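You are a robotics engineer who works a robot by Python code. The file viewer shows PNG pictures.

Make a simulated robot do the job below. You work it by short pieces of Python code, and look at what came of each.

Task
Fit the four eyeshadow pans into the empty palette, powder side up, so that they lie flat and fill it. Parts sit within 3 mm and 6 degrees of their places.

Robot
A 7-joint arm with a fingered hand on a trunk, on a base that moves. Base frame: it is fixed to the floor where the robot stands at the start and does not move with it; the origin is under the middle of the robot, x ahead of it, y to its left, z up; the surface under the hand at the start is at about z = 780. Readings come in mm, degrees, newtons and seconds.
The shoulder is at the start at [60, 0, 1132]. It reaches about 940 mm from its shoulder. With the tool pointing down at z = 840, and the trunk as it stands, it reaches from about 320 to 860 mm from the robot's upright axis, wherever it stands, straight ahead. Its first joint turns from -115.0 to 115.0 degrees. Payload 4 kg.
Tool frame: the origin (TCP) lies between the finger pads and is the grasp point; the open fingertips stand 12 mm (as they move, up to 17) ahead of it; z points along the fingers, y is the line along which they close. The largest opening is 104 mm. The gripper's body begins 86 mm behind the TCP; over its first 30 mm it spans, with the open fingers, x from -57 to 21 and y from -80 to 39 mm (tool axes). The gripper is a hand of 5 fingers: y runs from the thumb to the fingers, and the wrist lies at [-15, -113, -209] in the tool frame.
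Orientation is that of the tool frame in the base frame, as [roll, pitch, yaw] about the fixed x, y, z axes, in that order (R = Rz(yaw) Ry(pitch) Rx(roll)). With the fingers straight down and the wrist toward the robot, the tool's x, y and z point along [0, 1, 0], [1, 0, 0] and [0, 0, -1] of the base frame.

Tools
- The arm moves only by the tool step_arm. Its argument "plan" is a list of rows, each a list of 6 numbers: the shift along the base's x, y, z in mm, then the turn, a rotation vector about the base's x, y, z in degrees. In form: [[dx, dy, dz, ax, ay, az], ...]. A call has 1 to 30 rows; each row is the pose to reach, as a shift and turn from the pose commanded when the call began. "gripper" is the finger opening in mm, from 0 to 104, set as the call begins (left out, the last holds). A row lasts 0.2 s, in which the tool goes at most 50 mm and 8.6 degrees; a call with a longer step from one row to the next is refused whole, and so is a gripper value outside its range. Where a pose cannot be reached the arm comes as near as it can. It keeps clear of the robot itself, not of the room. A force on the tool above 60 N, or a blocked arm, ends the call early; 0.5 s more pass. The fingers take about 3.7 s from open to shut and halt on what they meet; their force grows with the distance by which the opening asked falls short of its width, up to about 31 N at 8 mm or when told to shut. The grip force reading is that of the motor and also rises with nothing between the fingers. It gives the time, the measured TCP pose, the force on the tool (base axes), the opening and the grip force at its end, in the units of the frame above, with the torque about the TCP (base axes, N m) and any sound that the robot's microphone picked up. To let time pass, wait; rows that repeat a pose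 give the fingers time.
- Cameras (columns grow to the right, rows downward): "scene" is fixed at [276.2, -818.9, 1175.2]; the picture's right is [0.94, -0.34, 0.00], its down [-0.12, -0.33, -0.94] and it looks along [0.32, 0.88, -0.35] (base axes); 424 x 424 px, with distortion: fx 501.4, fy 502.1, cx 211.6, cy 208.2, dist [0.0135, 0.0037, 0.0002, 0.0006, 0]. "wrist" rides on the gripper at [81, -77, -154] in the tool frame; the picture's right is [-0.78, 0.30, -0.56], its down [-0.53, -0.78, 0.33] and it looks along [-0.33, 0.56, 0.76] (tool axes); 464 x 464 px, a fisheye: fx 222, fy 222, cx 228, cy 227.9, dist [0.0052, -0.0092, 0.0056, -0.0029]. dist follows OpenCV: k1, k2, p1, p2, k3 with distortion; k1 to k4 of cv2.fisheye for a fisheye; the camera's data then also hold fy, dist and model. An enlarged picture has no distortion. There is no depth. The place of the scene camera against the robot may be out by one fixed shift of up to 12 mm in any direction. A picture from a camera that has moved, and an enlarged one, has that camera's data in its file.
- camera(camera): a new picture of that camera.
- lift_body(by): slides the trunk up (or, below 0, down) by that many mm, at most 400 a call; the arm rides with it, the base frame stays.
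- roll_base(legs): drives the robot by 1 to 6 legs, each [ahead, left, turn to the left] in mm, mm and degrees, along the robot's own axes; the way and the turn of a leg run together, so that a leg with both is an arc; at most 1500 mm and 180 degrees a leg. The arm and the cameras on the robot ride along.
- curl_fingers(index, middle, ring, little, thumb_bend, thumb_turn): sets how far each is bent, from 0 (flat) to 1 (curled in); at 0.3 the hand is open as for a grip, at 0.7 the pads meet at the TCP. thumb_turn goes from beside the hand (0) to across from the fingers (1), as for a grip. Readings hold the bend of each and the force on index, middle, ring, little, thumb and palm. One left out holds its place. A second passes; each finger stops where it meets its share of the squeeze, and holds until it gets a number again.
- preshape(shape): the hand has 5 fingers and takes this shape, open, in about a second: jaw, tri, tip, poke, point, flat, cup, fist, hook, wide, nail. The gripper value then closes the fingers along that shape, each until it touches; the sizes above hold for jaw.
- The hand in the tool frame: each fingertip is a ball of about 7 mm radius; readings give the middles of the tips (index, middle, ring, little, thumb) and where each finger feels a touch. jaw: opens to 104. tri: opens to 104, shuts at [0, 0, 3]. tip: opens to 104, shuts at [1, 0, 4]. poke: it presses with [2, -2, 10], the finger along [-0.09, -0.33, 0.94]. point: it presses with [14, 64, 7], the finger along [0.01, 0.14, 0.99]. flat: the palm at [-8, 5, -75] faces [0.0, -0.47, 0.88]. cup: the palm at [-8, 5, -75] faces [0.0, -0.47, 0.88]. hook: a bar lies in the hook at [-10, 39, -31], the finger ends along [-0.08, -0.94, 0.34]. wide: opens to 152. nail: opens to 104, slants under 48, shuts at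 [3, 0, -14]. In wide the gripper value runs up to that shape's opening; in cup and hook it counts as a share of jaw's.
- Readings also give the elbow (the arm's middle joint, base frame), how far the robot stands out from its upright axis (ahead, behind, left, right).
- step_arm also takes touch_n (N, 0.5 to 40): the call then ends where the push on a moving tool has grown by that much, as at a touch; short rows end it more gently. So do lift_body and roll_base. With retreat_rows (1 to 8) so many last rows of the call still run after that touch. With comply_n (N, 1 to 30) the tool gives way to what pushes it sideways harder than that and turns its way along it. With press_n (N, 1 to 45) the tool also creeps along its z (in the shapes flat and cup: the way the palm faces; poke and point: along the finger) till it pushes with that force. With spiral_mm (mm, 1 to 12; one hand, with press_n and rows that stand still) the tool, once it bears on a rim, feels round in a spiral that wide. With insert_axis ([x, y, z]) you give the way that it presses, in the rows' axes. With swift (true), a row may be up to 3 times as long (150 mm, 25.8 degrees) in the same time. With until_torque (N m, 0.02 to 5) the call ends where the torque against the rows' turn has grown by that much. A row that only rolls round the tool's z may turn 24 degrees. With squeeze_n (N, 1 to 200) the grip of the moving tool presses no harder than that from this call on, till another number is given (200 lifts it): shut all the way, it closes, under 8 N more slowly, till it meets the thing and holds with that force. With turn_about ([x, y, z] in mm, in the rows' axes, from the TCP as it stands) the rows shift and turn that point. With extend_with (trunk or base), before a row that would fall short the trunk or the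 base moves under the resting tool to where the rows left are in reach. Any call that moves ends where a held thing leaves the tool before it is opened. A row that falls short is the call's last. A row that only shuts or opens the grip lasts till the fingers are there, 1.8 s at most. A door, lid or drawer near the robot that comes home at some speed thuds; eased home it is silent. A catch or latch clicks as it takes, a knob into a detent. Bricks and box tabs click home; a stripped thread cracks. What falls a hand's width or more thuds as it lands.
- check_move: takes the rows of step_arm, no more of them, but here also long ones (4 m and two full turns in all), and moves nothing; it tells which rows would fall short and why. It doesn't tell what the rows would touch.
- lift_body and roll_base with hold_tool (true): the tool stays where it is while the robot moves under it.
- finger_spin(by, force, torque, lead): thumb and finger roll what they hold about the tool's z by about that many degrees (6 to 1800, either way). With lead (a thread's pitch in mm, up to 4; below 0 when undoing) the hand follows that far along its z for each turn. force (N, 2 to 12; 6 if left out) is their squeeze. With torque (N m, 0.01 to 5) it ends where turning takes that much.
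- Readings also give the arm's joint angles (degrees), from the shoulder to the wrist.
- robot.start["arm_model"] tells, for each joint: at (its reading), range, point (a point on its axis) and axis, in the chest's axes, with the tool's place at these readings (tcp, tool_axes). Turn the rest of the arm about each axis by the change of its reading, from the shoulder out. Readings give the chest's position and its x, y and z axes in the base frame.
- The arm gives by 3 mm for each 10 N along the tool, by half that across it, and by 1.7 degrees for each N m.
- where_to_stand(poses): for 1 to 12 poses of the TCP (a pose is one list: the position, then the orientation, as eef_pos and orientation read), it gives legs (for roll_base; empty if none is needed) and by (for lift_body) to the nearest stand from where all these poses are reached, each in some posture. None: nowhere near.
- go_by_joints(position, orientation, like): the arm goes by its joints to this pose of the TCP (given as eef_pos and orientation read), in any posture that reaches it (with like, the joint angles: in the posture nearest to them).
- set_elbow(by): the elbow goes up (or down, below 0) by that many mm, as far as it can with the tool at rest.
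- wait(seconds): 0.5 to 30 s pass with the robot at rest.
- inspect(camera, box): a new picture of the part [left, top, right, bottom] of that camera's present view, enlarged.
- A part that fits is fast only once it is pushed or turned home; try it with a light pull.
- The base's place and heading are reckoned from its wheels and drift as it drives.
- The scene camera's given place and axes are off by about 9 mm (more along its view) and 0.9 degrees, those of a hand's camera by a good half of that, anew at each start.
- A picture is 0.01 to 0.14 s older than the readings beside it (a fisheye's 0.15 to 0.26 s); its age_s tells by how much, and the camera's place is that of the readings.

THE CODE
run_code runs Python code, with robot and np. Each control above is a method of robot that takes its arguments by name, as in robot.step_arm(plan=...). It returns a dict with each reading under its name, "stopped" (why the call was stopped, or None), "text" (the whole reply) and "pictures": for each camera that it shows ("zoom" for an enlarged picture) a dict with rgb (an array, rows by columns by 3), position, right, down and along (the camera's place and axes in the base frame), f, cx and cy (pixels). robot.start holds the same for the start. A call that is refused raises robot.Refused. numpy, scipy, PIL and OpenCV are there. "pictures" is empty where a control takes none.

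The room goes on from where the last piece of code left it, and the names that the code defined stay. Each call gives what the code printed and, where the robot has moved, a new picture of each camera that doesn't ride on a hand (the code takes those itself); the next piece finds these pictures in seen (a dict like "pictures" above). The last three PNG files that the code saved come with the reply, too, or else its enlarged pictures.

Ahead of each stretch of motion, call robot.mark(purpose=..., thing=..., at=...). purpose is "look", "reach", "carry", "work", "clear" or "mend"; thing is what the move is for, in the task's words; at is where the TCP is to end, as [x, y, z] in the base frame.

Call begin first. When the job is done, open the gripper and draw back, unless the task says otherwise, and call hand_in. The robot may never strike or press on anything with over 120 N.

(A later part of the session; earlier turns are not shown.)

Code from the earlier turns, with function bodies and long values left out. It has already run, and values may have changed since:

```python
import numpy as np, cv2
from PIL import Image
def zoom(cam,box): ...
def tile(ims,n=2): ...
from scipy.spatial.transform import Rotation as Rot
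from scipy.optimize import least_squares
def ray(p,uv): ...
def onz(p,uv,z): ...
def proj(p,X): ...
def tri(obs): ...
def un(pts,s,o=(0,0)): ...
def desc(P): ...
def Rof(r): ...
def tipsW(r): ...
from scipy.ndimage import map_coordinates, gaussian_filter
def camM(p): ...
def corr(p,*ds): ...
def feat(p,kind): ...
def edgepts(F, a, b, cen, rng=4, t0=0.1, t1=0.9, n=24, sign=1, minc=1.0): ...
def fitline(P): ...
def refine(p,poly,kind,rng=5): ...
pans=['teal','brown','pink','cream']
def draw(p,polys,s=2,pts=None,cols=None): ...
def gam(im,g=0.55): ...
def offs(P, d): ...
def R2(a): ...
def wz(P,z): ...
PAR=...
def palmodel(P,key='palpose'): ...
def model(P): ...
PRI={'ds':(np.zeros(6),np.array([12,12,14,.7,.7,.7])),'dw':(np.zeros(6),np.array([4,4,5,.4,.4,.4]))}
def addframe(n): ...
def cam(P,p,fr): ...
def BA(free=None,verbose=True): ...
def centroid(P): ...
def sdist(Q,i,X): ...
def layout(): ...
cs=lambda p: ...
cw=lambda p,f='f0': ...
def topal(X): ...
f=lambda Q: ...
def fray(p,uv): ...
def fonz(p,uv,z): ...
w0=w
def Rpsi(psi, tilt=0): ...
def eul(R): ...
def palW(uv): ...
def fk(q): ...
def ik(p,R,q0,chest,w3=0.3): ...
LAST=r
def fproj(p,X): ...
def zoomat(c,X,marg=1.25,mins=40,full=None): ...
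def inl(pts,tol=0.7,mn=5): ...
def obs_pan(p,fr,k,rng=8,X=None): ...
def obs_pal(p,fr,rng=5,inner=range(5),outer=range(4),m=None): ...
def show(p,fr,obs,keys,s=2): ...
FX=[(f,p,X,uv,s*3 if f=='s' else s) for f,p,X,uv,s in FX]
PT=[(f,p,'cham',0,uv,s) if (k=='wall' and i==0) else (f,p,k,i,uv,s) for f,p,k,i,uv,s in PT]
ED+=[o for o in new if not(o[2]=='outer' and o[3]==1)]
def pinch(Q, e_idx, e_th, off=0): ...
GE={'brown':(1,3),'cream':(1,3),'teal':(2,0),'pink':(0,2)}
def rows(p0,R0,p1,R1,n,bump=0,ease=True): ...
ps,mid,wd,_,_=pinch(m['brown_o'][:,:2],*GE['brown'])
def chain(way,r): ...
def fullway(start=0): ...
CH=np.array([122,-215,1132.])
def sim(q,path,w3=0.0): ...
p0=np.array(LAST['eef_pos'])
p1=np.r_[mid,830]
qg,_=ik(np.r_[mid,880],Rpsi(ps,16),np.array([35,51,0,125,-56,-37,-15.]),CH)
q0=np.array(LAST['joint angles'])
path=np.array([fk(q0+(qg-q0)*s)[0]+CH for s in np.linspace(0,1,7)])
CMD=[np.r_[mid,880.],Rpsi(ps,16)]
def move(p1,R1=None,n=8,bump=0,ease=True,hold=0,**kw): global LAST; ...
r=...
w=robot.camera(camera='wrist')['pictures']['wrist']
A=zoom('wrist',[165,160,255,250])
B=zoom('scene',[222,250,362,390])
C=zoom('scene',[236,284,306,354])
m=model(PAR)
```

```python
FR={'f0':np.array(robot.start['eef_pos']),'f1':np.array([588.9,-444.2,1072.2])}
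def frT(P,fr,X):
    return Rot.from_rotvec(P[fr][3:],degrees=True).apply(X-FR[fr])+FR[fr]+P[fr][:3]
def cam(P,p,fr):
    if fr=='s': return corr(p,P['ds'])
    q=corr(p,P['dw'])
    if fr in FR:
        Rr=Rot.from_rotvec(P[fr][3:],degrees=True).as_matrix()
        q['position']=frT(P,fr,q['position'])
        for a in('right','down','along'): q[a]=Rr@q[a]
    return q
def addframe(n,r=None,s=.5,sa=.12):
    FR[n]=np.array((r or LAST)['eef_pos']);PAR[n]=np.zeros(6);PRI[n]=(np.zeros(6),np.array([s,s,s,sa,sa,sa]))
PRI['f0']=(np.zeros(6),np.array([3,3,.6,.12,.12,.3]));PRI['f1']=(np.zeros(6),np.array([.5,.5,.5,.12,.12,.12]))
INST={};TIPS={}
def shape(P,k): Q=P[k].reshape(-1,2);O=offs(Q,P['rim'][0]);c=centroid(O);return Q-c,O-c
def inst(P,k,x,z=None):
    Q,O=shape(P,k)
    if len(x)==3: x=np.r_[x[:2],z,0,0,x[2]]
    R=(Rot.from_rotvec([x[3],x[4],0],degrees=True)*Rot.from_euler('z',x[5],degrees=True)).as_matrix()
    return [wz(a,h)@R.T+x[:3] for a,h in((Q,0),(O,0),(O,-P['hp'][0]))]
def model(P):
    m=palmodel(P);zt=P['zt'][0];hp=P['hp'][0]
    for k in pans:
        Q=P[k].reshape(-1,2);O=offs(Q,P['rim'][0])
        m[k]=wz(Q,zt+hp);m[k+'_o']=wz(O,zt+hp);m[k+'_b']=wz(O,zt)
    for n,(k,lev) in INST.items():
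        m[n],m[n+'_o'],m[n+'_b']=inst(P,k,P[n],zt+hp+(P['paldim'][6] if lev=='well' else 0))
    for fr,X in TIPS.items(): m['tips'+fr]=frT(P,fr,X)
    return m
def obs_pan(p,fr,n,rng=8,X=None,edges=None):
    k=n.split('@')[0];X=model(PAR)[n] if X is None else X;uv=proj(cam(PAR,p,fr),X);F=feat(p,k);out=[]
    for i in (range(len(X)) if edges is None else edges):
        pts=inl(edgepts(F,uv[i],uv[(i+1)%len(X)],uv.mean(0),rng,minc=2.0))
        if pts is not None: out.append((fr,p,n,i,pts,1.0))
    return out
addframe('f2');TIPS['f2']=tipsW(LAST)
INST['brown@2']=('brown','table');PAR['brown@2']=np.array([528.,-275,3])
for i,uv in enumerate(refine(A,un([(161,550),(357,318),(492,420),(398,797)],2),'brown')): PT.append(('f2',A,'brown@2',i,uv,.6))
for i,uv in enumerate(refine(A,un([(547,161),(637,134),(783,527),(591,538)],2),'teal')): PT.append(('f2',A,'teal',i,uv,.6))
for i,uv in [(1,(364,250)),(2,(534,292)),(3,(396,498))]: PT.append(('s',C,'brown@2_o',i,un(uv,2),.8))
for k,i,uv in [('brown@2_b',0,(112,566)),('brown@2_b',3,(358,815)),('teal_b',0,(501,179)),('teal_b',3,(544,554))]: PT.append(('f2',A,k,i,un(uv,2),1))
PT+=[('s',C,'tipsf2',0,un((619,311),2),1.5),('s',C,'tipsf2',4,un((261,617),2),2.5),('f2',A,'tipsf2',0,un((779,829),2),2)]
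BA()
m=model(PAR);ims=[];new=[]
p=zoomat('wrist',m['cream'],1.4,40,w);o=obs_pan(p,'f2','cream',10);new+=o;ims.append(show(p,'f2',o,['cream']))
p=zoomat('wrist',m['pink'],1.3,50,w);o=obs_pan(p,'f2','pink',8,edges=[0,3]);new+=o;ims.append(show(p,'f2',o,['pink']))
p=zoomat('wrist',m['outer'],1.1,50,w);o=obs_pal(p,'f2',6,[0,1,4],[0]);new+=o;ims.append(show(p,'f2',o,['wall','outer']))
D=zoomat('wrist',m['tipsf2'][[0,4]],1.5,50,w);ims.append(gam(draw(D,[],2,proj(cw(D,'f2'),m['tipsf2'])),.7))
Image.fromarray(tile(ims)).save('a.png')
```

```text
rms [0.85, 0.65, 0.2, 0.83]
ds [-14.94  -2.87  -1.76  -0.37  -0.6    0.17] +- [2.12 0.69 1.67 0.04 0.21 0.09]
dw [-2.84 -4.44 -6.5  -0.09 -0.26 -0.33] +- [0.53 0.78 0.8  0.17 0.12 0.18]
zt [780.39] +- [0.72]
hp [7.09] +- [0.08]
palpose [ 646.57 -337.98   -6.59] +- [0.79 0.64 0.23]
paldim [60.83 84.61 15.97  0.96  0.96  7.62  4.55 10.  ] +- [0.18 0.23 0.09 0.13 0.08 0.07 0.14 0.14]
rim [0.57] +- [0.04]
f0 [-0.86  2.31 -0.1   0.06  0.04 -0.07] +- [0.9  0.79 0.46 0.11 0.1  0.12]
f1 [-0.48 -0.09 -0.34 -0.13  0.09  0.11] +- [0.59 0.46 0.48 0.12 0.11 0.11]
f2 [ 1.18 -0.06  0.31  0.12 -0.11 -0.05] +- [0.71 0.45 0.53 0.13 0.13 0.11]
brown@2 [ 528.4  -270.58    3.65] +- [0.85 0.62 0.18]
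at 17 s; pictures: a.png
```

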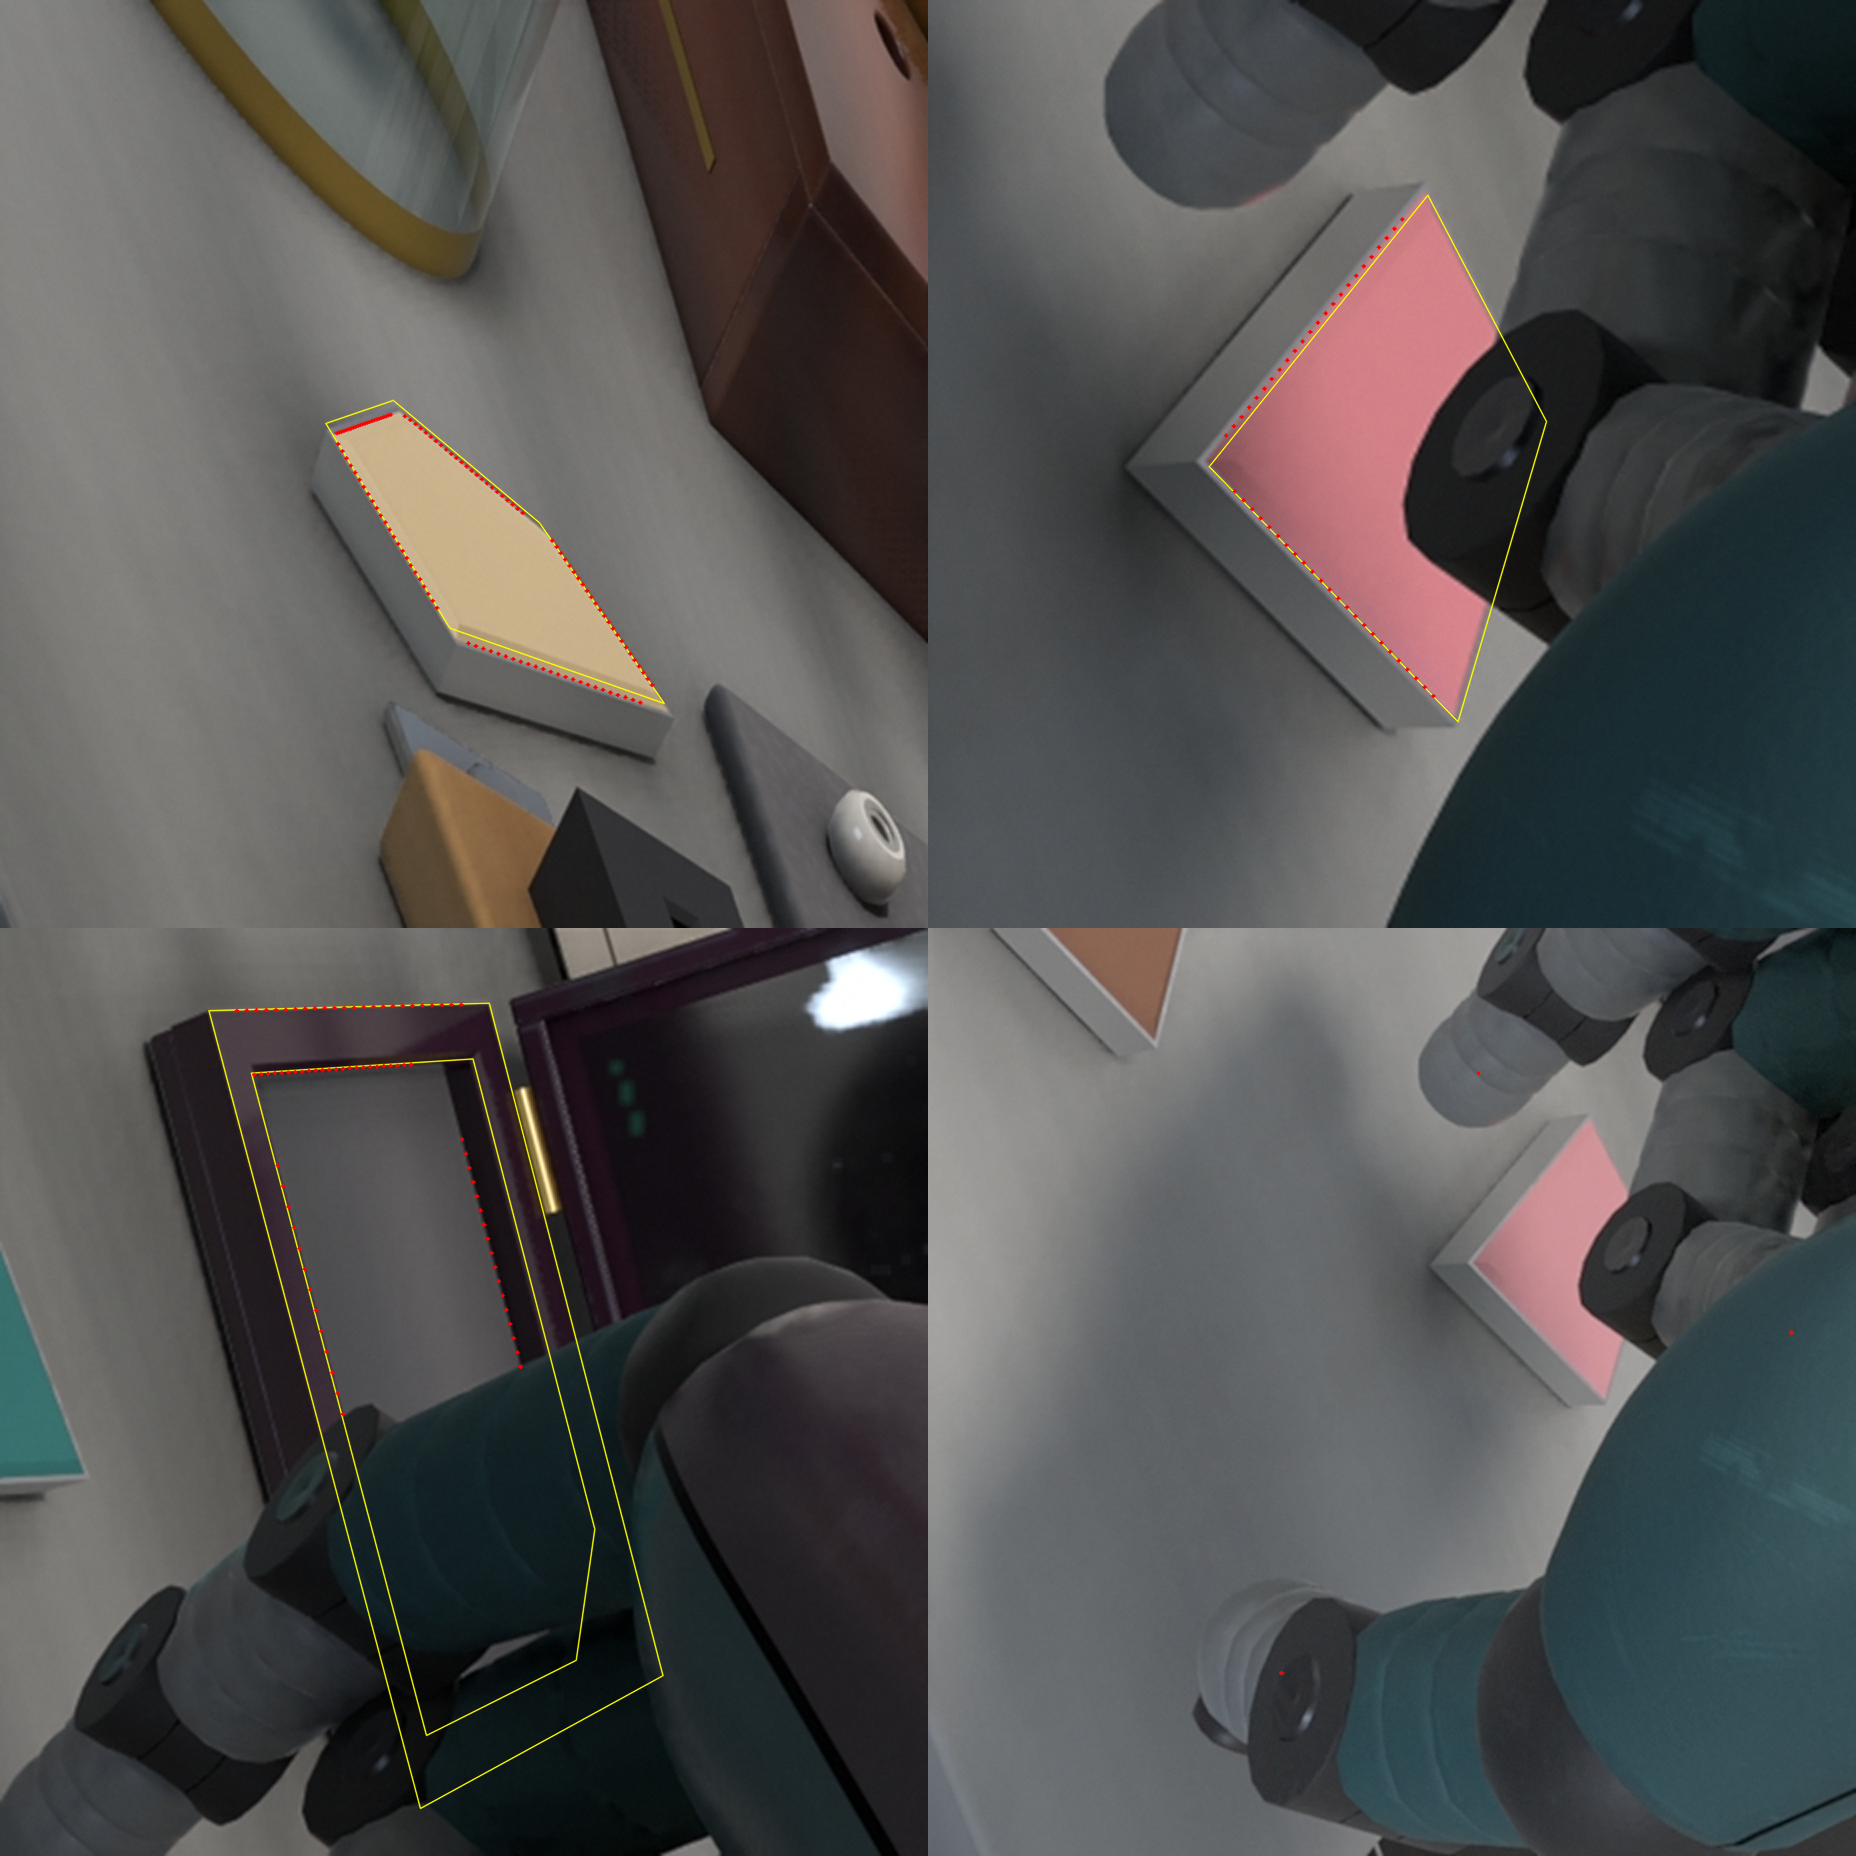

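```python
ED+=[(f,p,k,i,pts,2.5 if k=='cream' else 1.5) for f,p,k,i,pts,s in new]
FX=[(f,p,X,uv,s*1.5) for f,p,X,uv,s in FX]
BA();LAY,LQ,WELL=layout();m=model(PAR)
def ss(t,a,b): s=np.clip((t-a)/(b-a),0,1);return 3*s*s-2*s**3
STATE={'psi':ps,'tilt':16}
def flow(p1,psi,tilt,n,ztop=None,xy=(0,.85),up=.3,dn=.5,rot=None,check=False,**kw):
    global LAST
    p0,R0=CMD[0].copy(),CMD[1];p1=np.array(p1,float);ztop=max(p0[2],p1[2]) if ztop is None else ztop
    E=Rot.from_matrix(R0@Rpsi(STATE['psi'],STATE['tilt']).T).as_rotvec();assert np.linalg.norm(E)<.2
    pl=[]
    for t in np.arange(1,n+1)/n:
        s=ss(t,*xy);p=p0+(p1-p0)*s
        p[2]=p0[2]+(ztop-p0[2])*ss(t,0,up)+(p1[2]-ztop)*ss(t,dn,1)
        a,b=rot or xy;u=np.clip((t-a)/(b-a),0,1);e=.18
        s=(u*u/(2*e) if u<e else (u-e/2 if u<1-e else 1-e-(1-u)**2/(2*e)))/(1-e)
        R=Rot.from_rotvec(E*(1-s)).as_matrix()@Rpsi(STATE['psi']+(psi-STATE['psi'])*s,STATE['tilt']+(tilt-STATE['tilt'])*s)
        pl.append(np.r_[p-p0,Rot.from_matrix(R@R0.T).as_rotvec(degrees=True)].tolist())
    if check:
        d=np.diff(np.vstack([np.zeros(6),pl]),axis=0);print('max step',np.linalg.norm(d[:,:3],axis=1).max(),np.linalg.norm(d[:,3:],axis=1).max())
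        t=robot.check_move(plan=pl)['text'];print(t);return t.startswith('every row')
    r=robot.step_arm(plan=pl,**kw);LAST=r
    if r['stopped']: CMD[0]=np.array(r['eef_pos']);CMD[1]=Rof(r);print('STOPPED',r['stopped'])
    else: CMD[0]=p1;CMD[1]=Rpsi(psi,tilt);STATE.update(psi=psi,tilt=tilt)
    return r
def brief(r):
    skip=('elbow','trunk','robot x','stands','chest axes','shape','joints allow')
    print('\n'.join(l for l in r['text'].split('\n') if not l.startswith(skip)));print('cmd',CMD[0],eul(CMD[1]))
ps,mid,wd,_,_=pinch(m['brown@2_o'][:,:2],*GE['brown']);print(ps,mid,wd)
TM=np.array([0.2,-0.3,3.4])
def tcpfor(mid,zc,R): return np.r_[mid,zc]-R@TM
g=tcpfor(mid,PAR['zt'][0]+8.5,Rpsi(ps,16));print(g)
robot.mark(purpose='reach',thing='brown eyeshadow pan',at=g.tolist())
r=flow(g+[0,0,12],ps,16,7,dn=.3,xy=(0,1));brief(r)
w=robot.camera(camera='wrist')['pictures']['wrist']
TP=tipsW(LAST);X=np.vstack([TP[[0,4]],m['brown@2_b']])
A=zoomat('wrist',X,1.35,50,w);B=zoomat('scene',X,1.4,64)
Image.fromarray(gam(draw(A,[proj(cw(A,'w'),m[k]) for k in ['teal','brown@2']],2,proj(cw(A,'w'),TP)),.7)).save('a.png')
Image.fromarray(gam(draw(B,[proj(cs(B),m[k]) for k in ['teal','brown@2']],2,proj(cs(B),TP)),.7)).save('b.png')
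```

```text
rms [0.91, 0.72, 0.35, 0.77]
ds [-14.82  -3.2   -3.62  -0.35  -0.71   0.13] +- [2.1  0.72 1.87 0.03 0.21 0.09]
dw [-2.35 -4.47 -8.56 -0.06 -0.35 -0.45] +- [0.49 0.83 0.75 0.17 0.1  0.17]
zt [780.46] +- [0.88]
hp [7.1] +- [0.08]
palpose [ 646.22 -337.3    -6.48] +- [0.7  0.7  0.23]
paldim [61.11 85.08 16.11  0.9   0.89  7.5   4.44  9.96] +- [0.21 0.26 0.09 0.12 0.08 0.06 0.13 0.13]
rim [0.57] +- [0.04]
f0 [-0.93  2.79 -0.17  0.03  0.04 -0.08] +- [0.82 0.8  0.48 0.09 0.09 0.1 ]
f1 [-0.14 -0.38 -0.6  -0.11  0.    0.12] +- [0.47 0.52 0.55 0.11 0.09 0.1 ]
f2 [ 0.37  0.2   0.61  0.08 -0.02 -0.07] +- [0.49 0.47 0.66 0.09 0.09 0.1 ]
brown@2 [ 527.53 -270.04    3.68] +- [0.71 0.69 0.16]
gaps [0.91 0.51] res [-0.02 -0.07  0.09 -0.05  0.02  0.07 -0.11 -0.06  0.02  0.04  0.02  0.04 -0.01 -0.02  0.14  0.02 -0.08 -0.06 -0.05 -0.13 -0.    0.07  0.01  0.03 -0.05 -0.
  0.09  0.04]
36.561476577039514 [ 528.1 -268.3] 42.50199220153372
[ 527.89 -267.52  792.28]
time: 19.1
eef_pos: [527.7, -268.9, 806.2]
orientation: [-179.9, 16.2, 126.6]
force: [1.0, -0.4, 0.6]
wrist_torque: [-0.01, -0.01, -0.03]
finger_gap: 55.7
grip_force: 0.0
bend: [0.49, 0.93, 0.95, 0.96, 0.48, 1.0]
finger forces: [0.1, 0.1, 0.1, 0.0, 0.0, 0.0]
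fingertips: [[0.4, 34.8, 3.7], [-9.3, -3.7, -46.5], [-24.8, -7.0, -54.5], [-35.6, -8.4, -62.1], [0.0, -35.5, 3.1]]
joint angles: [19.8, 49.3, -0.5, 134.3, -34.5, -43.1, -28.6]
chest position: [122.5, -215.0, 1131.5]
cmd [ 527.89 -267.52  804.28] [180.    16.   126.56]
at 19 s; pictures: scene, a.png, b.png
```

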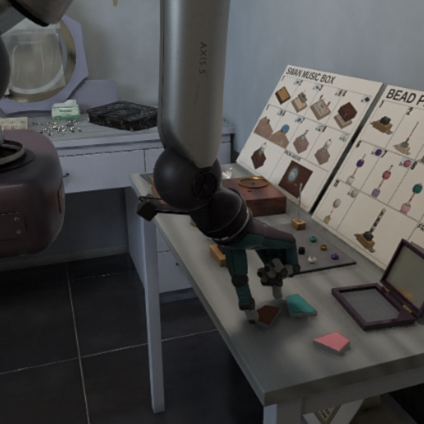

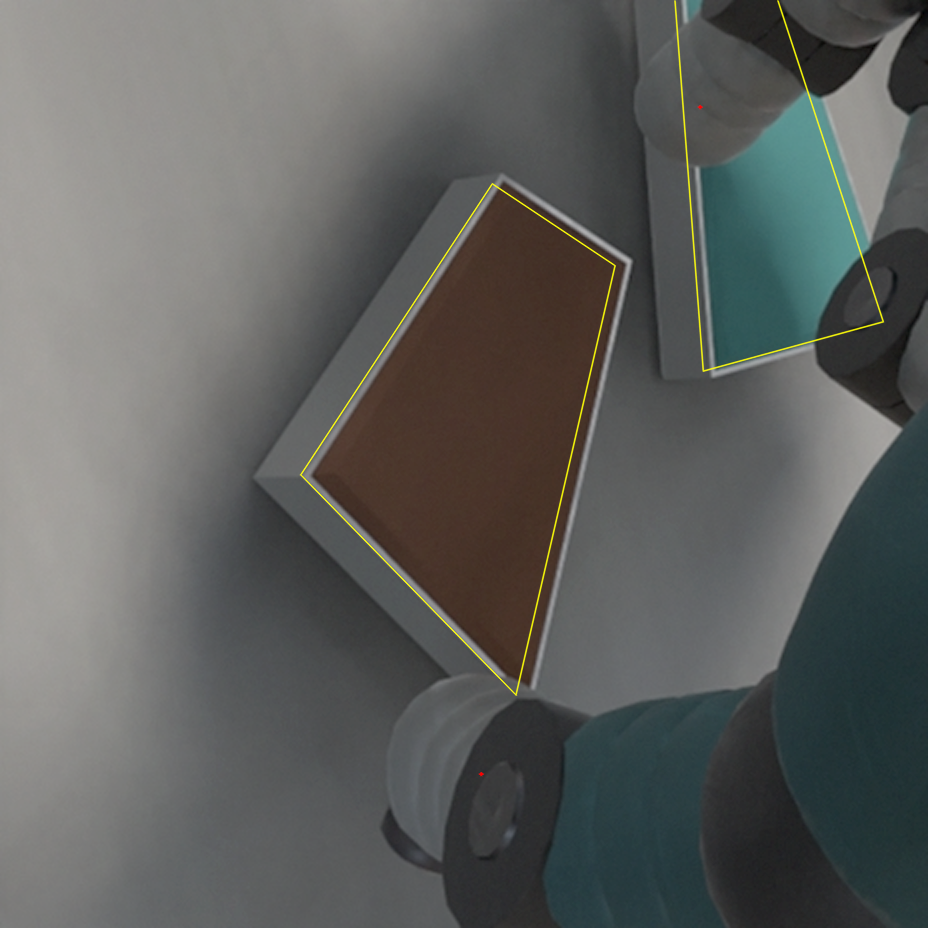

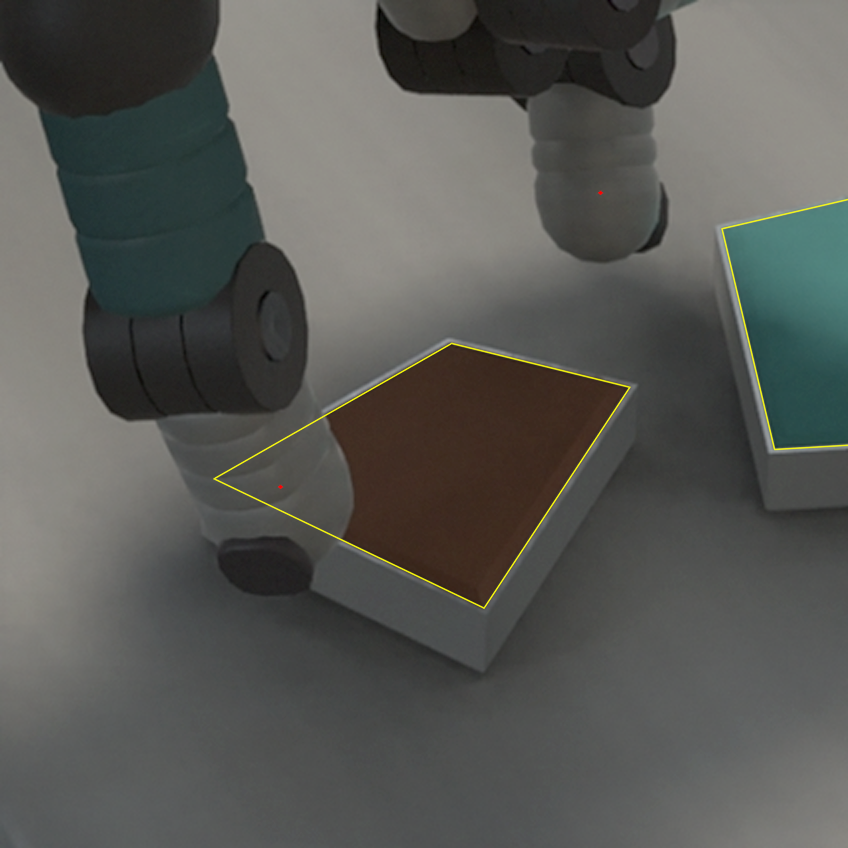

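```python
rr=robot.camera(camera='wrist');print(rr.keys());print(rr['text'])
print(w['position'],A['position'],rr['pictures']['wrist']['position'])
R0_=Rof(robot.start);MC=R0_.T@camM(w0);PC=R0_.T@(w0['position']-np.array(robot.start['eef_pos']));print(PC)
def posefrom(p): R=camM(p)@MC.T;return p['position']-R@PC,R
for p in (w,A,rr['pictures']['wrist']): a,b=posefrom(p);print(a,eul(b))
```

```text
dict_keys(['stopped', 'text', 'taken', 'pictures'])
taken
[ 394.5 -217.6  930.1] [ 394.5 -217.6  930.1] [ 394.5 -217.6  930.1]
[  79.93  -78.   -153.84]
[ 528.61 -267.64  805.  ] [-179.9    16.42  126.65]
[ 528.61 -267.64  805.  ] [-179.9    16.42  126.65]
[ 528.61 -267.64  805.  ] [-179.9    16.42  126.65]
at 19 s; pictures: none, as the robot has not moved
```

```python
PC=np.array([81.,-77,-154])
pf1=[o[1] for o in ED if o[0]=='f1'][0];pf2=[o[1] for o in ED if o[0]=='f2'][0]
for p,e in((w0,FR['f0']),(pf1,FR['f1']),(pf2,FR['f2']),(A,np.array(LAST['eef_pos']))): a,b=posefrom(p);print(a,eul(b),a-e)
def tipsP(p,r=None): a,R=posefrom(p);return a+np.array((r or LAST)['fingertips'])@R.T
TIPS['f2']=tipsP(pf2)
def circ(p,c0,r0,a0,a1,rng=5,sign=0):
    F=feat(p,'L');c=np.array(c0,float);r=r0
    for it in range(2):
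        P=[]
        for a in np.radians(np.linspace(a0,a1,30)):
            d=np.array([np.cos(a),np.sin(a)]);s=np.arange(-rng,rng+.01,.25)
            g=gaussian_filter(np.gradient(map_coordinates(F,(c+(r+s)[:,None]*d).T[::-1],order=1)),2);g=np.abs(g) if sign==0 else g*sign
            P.append(c+(r+s[g.argmax()])*d)
        P=np.array(P);o=least_squares(lambda x:np.linalg.norm(P-x[:2],axis=1)-x[2],np.r_[c,r],loss='cauchy',f_scale=.5);c,r=o.x[:2],o.x[2]
    return c,r,P
TP=tipsP(A)
for p,c,i,c0,r0,a0,a1 in[(A,cw(A,'w'),0,(698,105),30,70,220),(A,cw(A,'w'),4,(472,760),42,170,280),(B,cs(B),0,(600,198),31,60,190),(B,cs(B),4,(280,495),36,-30,50)]:
    cc,rad,_=circ(p,un(c0,2),r0,a0,a1);d=(TP[i]-c['position'])@c['along'];print(i,cc,proj(c,TP[i]),rad*d/p['f'],p['f']/d)
```

```text
[ 467.9  -229.97 1071.94] [180.    0.1  90. ] [-1.   -1.07 -0.16]
[ 590.05 -444.61 1072.79] [-179.91    0.08   89.93] [ 1.15 -0.41  0.59]
[ 508.92 -330.68  819.86] [-179.73   16.15  122.8 ] [ 0.42 -0.28 -0.64]
[ 528.45 -269.1   805.15] [-179.9    16.42  126.65] [ 0.75 -0.2  -1.05]
0 [348.64  50.06] [347.91  53.45] 6.733092836259357 4.7749171235300585
4 [239.14 382.28] [239.04 384.84] 7.9729247832047445 5.826017890982111
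0 [300.46  97.73] [303.02  99.91] 7.228008532127701 4.575844414916103
4 [139.07 247.32] [143.62 247.26] 7.54435553023967 4.947210905867006
at 19 s; pictures: none, as the robot has not moved
```

```python
addframe('f3',s=.6,sa=.15);TIPS['f3']=tipsP(A)
for f in('f1','f2'): PRI[f]=(np.zeros(6),np.array([.6,.6,.6,.15,.15,.15]))
o=obs_pan(A,'f3','brown@2',10)+obs_pan(A,'f3','teal',8,edges=[2,3]);o2=obs_pan(B,'s','brown@2',4)
ED+=o+o2
tw={0:np.array([348.64,50.06]),4:np.array([239.14,382.28])};ts={0:np.array([300.2,98.5]),4:np.array([139.07,247.32])}
for i in(0,4): PT+=[('f3',A,'tipsf3',i,tw[i],2.5),('s',B,'tipsf3',i,ts[i],2.5)]
BA();m=model(PAR);LAY,LQ,WELL=layout()
TT={}
for i in(0,4): TT[i],e=tri([(cw(A,'f3'),tw[i]),(cs(B),ts[i])]);print(TT[i],e,m['tipsf3'][i])
ps,mid,wd,_,_=pinch(m['brown@2_o'][:,:2],*GE['brown']);print(ps,mid,wd,(TT[0]+TT[4])/2,np.degrees(np.arctan2(*(TT[0]-TT[4])[1::-1])))
```

```text
rms [0.9, 0.59, 0.33, 0.76]
ds [-13.8   -2.67  -1.87  -0.35  -0.74   0.11] +- [1.9  0.68 1.6  0.03 0.18 0.08]
dw [-2.39 -3.78 -7.18 -0.06 -0.4  -0.46] +- [0.41 0.61 0.59 0.15 0.1  0.15]
zt [780.81] +- [0.68]
hp [7.07] +- [0.08]
palpose [ 646.1  -337.75   -6.45] +- [0.56 0.57 0.2 ]
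paldim [60.9  84.79 16.06  0.9   0.89  7.47  4.43  9.93] +- [0.18 0.22 0.09 0.12 0.08 0.06 0.13 0.13]
rim [0.57] +- [0.04]
f0 [-0.39  2.23 -0.    0.    0.01 -0.07] +- [0.67 0.69 0.47 0.09 0.09 0.1 ]
f1 [ 0.02 -0.33 -0.61 -0.08 -0.04  0.13] +- [0.51 0.55 0.58 0.12 0.1  0.1 ]
f2 [ 0.45  0.22  1.49  0.08 -0.08 -0.05] +- [0.42 0.4  0.56 0.09 0.09 0.09]
brown@2 [ 527.72 -270.77    3.69] +- [0.5  0.47 0.13]
f3 [-0.22 -0.07 -0.36 -0.04  0.13 -0.06] +- [0.45 0.42 0.57 0.12 0.14 0.11]
gaps [0.9  0.52] res [-0.02 -0.07  0.09 -0.04  0.02  0.07 -0.1  -0.05  0.01  0.03  0.03  0.04 -0.   -0.02  0.13  0.02 -0.08 -0.06 -0.05 -0.13 -0.    0.08  0.01  0.03 -0.06 -0.01
  0.09  0.04]
[ 556.52 -248.76  801.31] [np.float64(0.31752481318844117), np.float64(0.3175248131883956)] [ 556.56 -248.98  800.99]
[ 500.24 -290.73  802.01] [np.float64(0.032649254971219954), np.float64(0.03264925497135541)] [ 500.22 -291.03  801.96]
36.588110592963666 [ 528.28 -269.03] 42.38418266831618 [ 528.38 -269.74  801.66] 36.714376847524946
at 19 s; pictures: none, as the robot has not moved
```

```python
r=move(CMD[0]+[-0.1,0.5,-12.0],n=4,hold=1,gripper=50,touch_n=4);brief(r)
def look(keys,marg=1.3,save=True,extra=(),tips=True):
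    global A,B,w
    m=model(PAR);w=robot.camera(camera='wrist')['pictures']['wrist'];TP=tipsP(w)
    X=np.vstack(([TP[[0,4]]] if tips else [])+[m[k] for k in keys])
    A=zoomat('wrist',X,marg,50,w);B=zoomat('scene',X,marg+.05,64)
    ks=list(keys)+list(extra)
    if save:
        Image.fromarray(gam(draw(A,[proj(cw(A,'w'),m[k]) for k in ks],2,proj(cw(A,'w'),TP)),.7)).save('a.png')
        Image.fromarray(gam(draw(B,[proj(cs(B),m[k]) for k in ks],2,proj(cs(B),TP)),.7)).save('b.png')
    print('picture pose',posefrom(w)[0],eul(posefrom(w)[1]))
look(['brown@2'],extra=['teal'])
```

```text
time: 20.3
eef_pos: [528.5, -267.7, 792.7]
orientation: [-180.0, 16.2, 126.7]
force: [-0.8, 0.0, 1.4]
wrist_torque: [0.02, -0.05, 0.01]
finger_gap: 49.6
grip_force: 0.1
bend: [0.5, 0.93, 0.95, 0.96, 0.5, 1.0]
finger forces: [1.3, 0.0, 0.1, 0.0, 0.0, 0.0]
fingertips: [[-0.6, 31.6, 3.6], [-9.3, -3.7, -46.5], [-24.8, -7.0, -54.5], [-35.8, -7.8, -60.3], [-0.4, -32.7, 3.0]]
touch: [[3.2, 34.7, 11.4], -, -, -, -]
joint angles: [19.3, 52.0, -0.8, 133.3, -33.3, -44.7, -29.6]
chest position: [122.4, -215.0, 1131.5]
cmd [ 527.79 -267.02  792.28] [180.    16.   126.56]
picture pose [ 527.82 -267.6   791.62] [-179.84   16.4   126.68]
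at 20 s; pictures: scene, a.png, b.png
```

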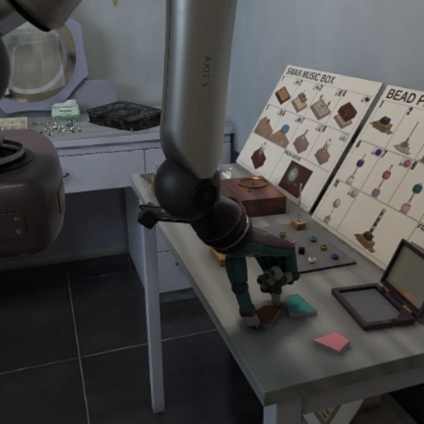

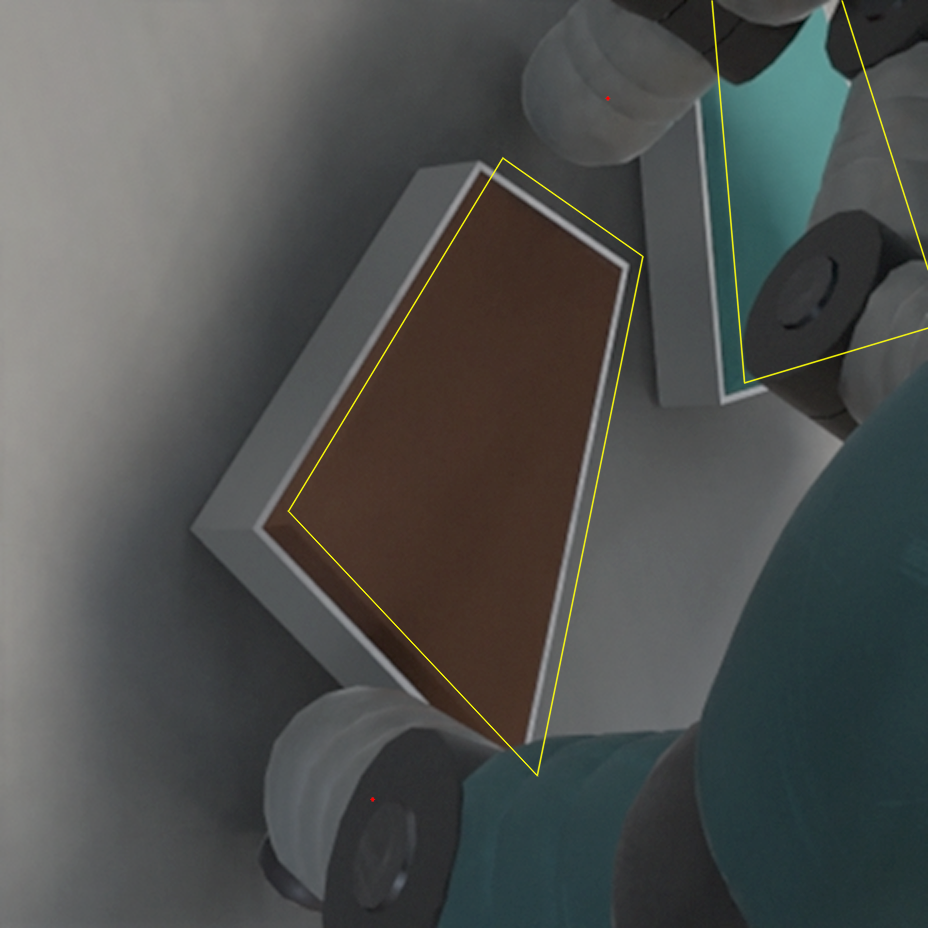

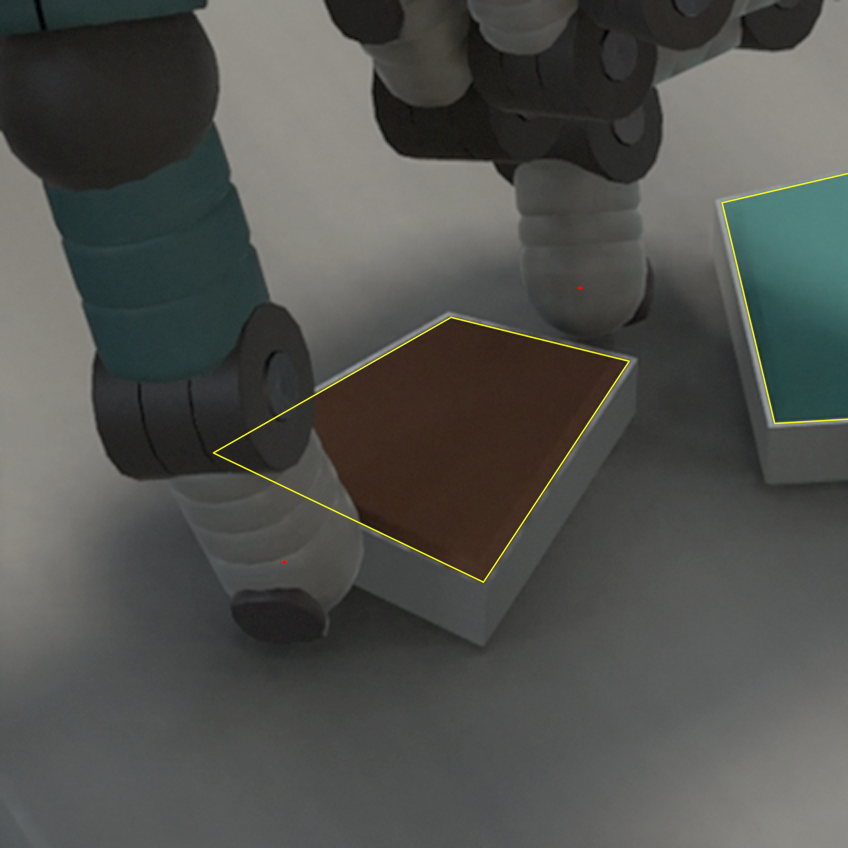

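```python
def fitframe(fr,obs,sg=1.5):
    m=model(PAR)
    def res(x):
        P=dict(PAR);P[fr]=x;r=[x/np.array([1,1,1,.15,.15,.15])]
        for f,p,k,i,pts,s in obs:
            a,b=proj(cam(P,p,fr),m[k][[i,(i+1)%len(m[k])]]);d=(b-a)/np.linalg.norm(b-a);r.append((pts-a)@np.array([-d[1],d[0]])/s/sg)
        return np.concatenate(r)
    o=least_squares(res,PAR[fr],loss='soft_l1');PAR[fr]=o.x;print(fr,o.x,'rms',np.sqrt(np.mean(o.fun**2))*sg)
addframe('f4',s=.7,sa=.15);TIPS['f4']=tipsP(A)
o=obs_pan(A,'f4','brown@2',16);fitframe('f4',o)
o=obs_pan(A,'f4','brown@2',6)+obs_pan(A,'f4','teal',6,edges=[3]);fitframe('f4',o);ED+=o
def tipfit(spec,fr):
    out={};ims=[]
    for i,(a,b) in spec.items():
        ob=[]
        for p,c,(c0,a0,a1) in((A,cw(A,fr),a),(B,cs(B),b)):
            d=(tipsP(A)[i]-c['position'])@c['along'];cc,rad,_=circ(p,un(c0,2),(6.9 if i==0 else 7.8)*p['f']/d,a0,a1);ob.append((c,cc));print(i,(cc+.5)*2,'r',round(rad*d/p['f'],2))
        out[i],e=tri(ob);print('tip',i,out[i],np.array(e))
    return out
TT=tipfit({0:(((599,90),60,220),((585,277),60,200)),4:(((362,785),160,280),((290,555),-30,50))},'f4')
print(frT(PAR,'f4',TIPS['f4'])[[0,4]])
Z=zoomat('scene',TT[0][None],1,30);Image.fromarray(gam(draw(Z,[]),.6)).save('a.png')
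```

```text
f4 [ 1.48  0.54  1.54  0.01  0.   -0.03] rms 1.066536555356386
f4 [ 1.75  0.46  1.29 -0.03  0.01  0.  ] rms 0.38526533597083146
0 [598.55  90.34] r 6.83
0 [588.56 273.33] r 7.04
tip 0 [ 555.73 -248.66  788.93] [0.04 0.04]
4 [370.33 792.54] r 7.93
4 [283.49 544.22] r 8.18
tip 4 [ 503.14 -286.79  790.5 ] [0.52 0.52]
[[ 555.87 -249.57  789.52]
 [ 504.06 -287.65  790.24]]
at 20 s; pictures: a.png
```

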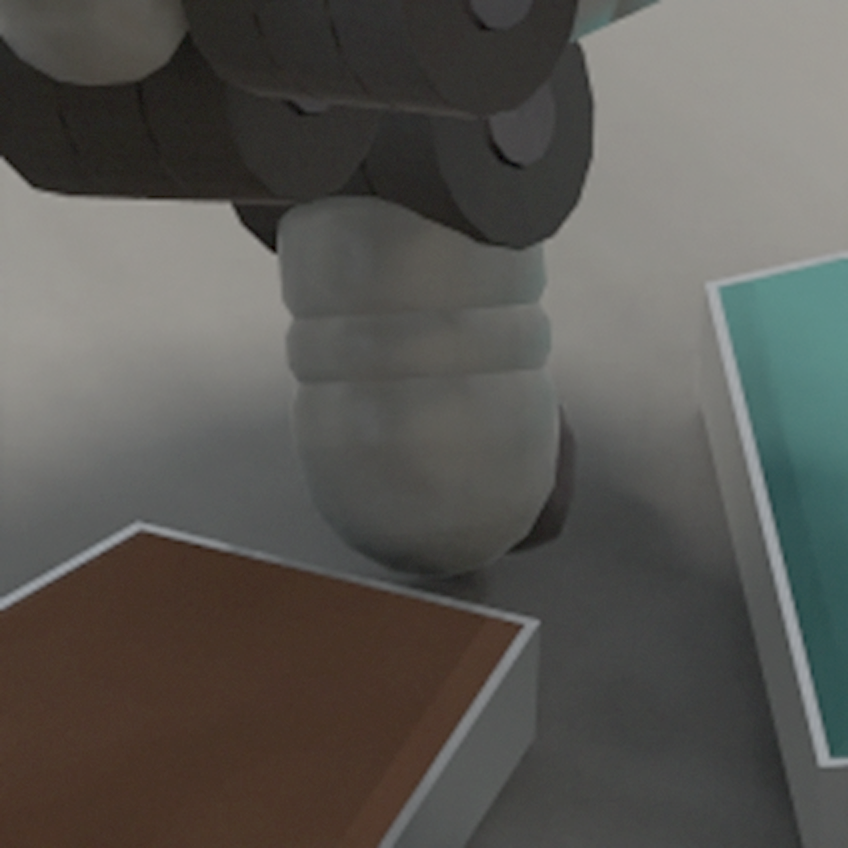

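```python
PITCH=1.6
def Rpsi(psi,tilt=0,pitch=None):
    pitch=PITCH if pitch is None else pitch
    return (Rot.from_euler('xyz',[180,0,90+psi],degrees=True)*Rot.from_euler('x',-pitch,degrees=True)*Rot.from_euler('y',-tilt,degrees=True)).as_matrix()
print(Rpsi(ps,16)[:,1])
assert Rpsi(ps,16)[2,1]>0
d=mid-(TT[0]+TT[4])[:2]/2;print(d)
r=move(CMD[0]+[d[0]*.8,d[1]*.8,0],Rpsi(STATE['psi'],16),n=2,hold=3,gripper=0,squeeze_n=5);brief(r)
look(['brown@2'],extra=['teal'])
```

```text
[0.8  0.6  0.03]
[-1.15 -1.31]
time: 21.9
eef_pos: [526.9, -269.0, 793.0]
orientation: [178.7, 15.9, 126.2]
force: [-0.6, 0.9, 3.8]
mean force: [-0.68, 0.65, 3.93]
wrist_torque: [-0.01, 0.01, 0.0]
finger_gap: 35.6
grip_force: 4.8
bend: [0.57, 0.97, 0.99, 1.0, 0.55, 1.0]
finger forces: [4.6, 0.1, 0.0, 0.0, 5.9, 0.0]
fingertips: [[0.1, 23.2, 3.9], [-8.8, -3.5, -54.9], [-25.3, -7.1, -62.7], [-35.8, -6.7, -67.0], [0.3, -28.2, 3.1]]
touch: [[0.0, 19.2, 5.9], -, -, -, [1.4, -25.2, 7.3]]
joint angles: [20.8, 52.4, -0.7, 133.5, -35.2, -46.1, -29.2]
chest position: [122.2, -215.0, 1131.5]
cmd [ 526.88 -268.07  792.28] [178.34  15.99 126.1 ]
picture pose [ 526.   -269.25  792.06] [178.75  16.06 126.12]
at 22 s; pictures: scene, a.png, b.png
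```

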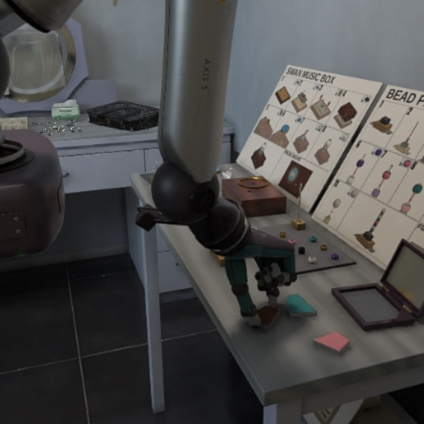

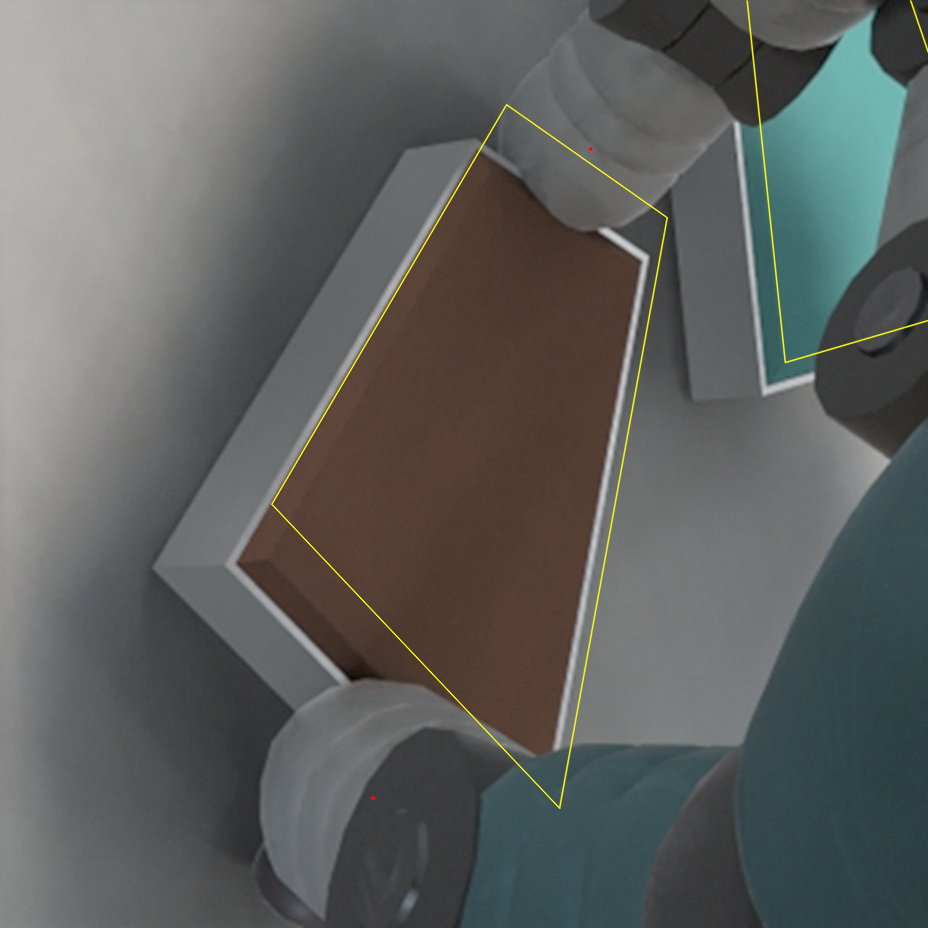

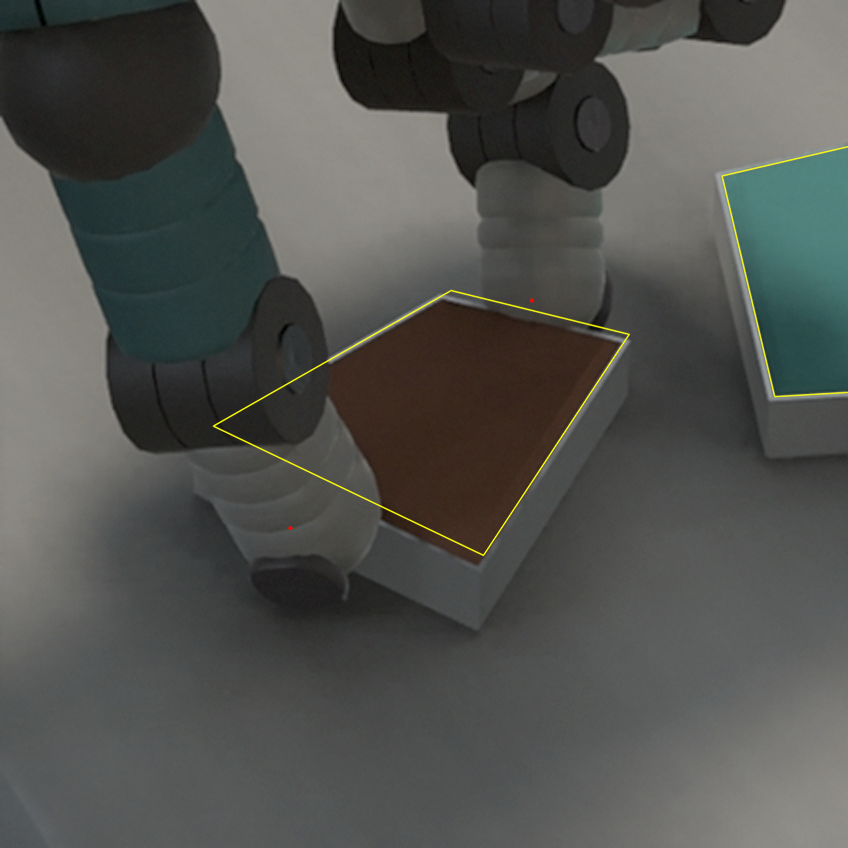

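```python
tgt=palW(LAY['brown'][:2])
robot.mark(purpose='carry',thing='brown eyeshadow pan',at=[float(tgt[0]),float(tgt[1]),802])
r=move(CMD[0]+[0,0,18],n=4);brief(r)
look(['brown@2'],extra=['teal'])
```

```text
STOPPED stopped in row 4: the held thing left the tool; the commanded pose is now the measured one
time: 23.1
eef_pos: [525.0, -266.8, 809.2]
orientation: [178.6, 16.0, 126.3]
force: [-0.2, 0.6, -0.1]
wrist_torque: [-0.02, -0.03, 0.01]
finger_gap: 22.8
grip_force: 0.1
bend: [0.62, 0.95, 0.97, 0.98, 0.6, 1.0]
finger forces: [0.0, 0.0, 0.1, 0.0, 0.0, 0.0]
fingertips: [[-0.4, 17.2, 4.2], [-9.2, -4.9, -49.6], [-24.2, -6.5, -58.5], [-35.5, -8.7, -63.7], [-0.3, -19.8, 2.7]]
joint angles: [21.3, 48.8, -0.3, 134.9, -36.5, -44.3, -27.7]
chest position: [122.4, -215.1, 1131.5]
stopped in row 4: the held thing left the tool; the commanded pose is now the measured one
cmd [ 525.  -266.8  809.2] [178.6  16.  126.3]
picture pose [ 527.89 -270.11  809.89] [178.61  16.02 126.29]
at 24 s; pictures: scene, a.png, b.png
```

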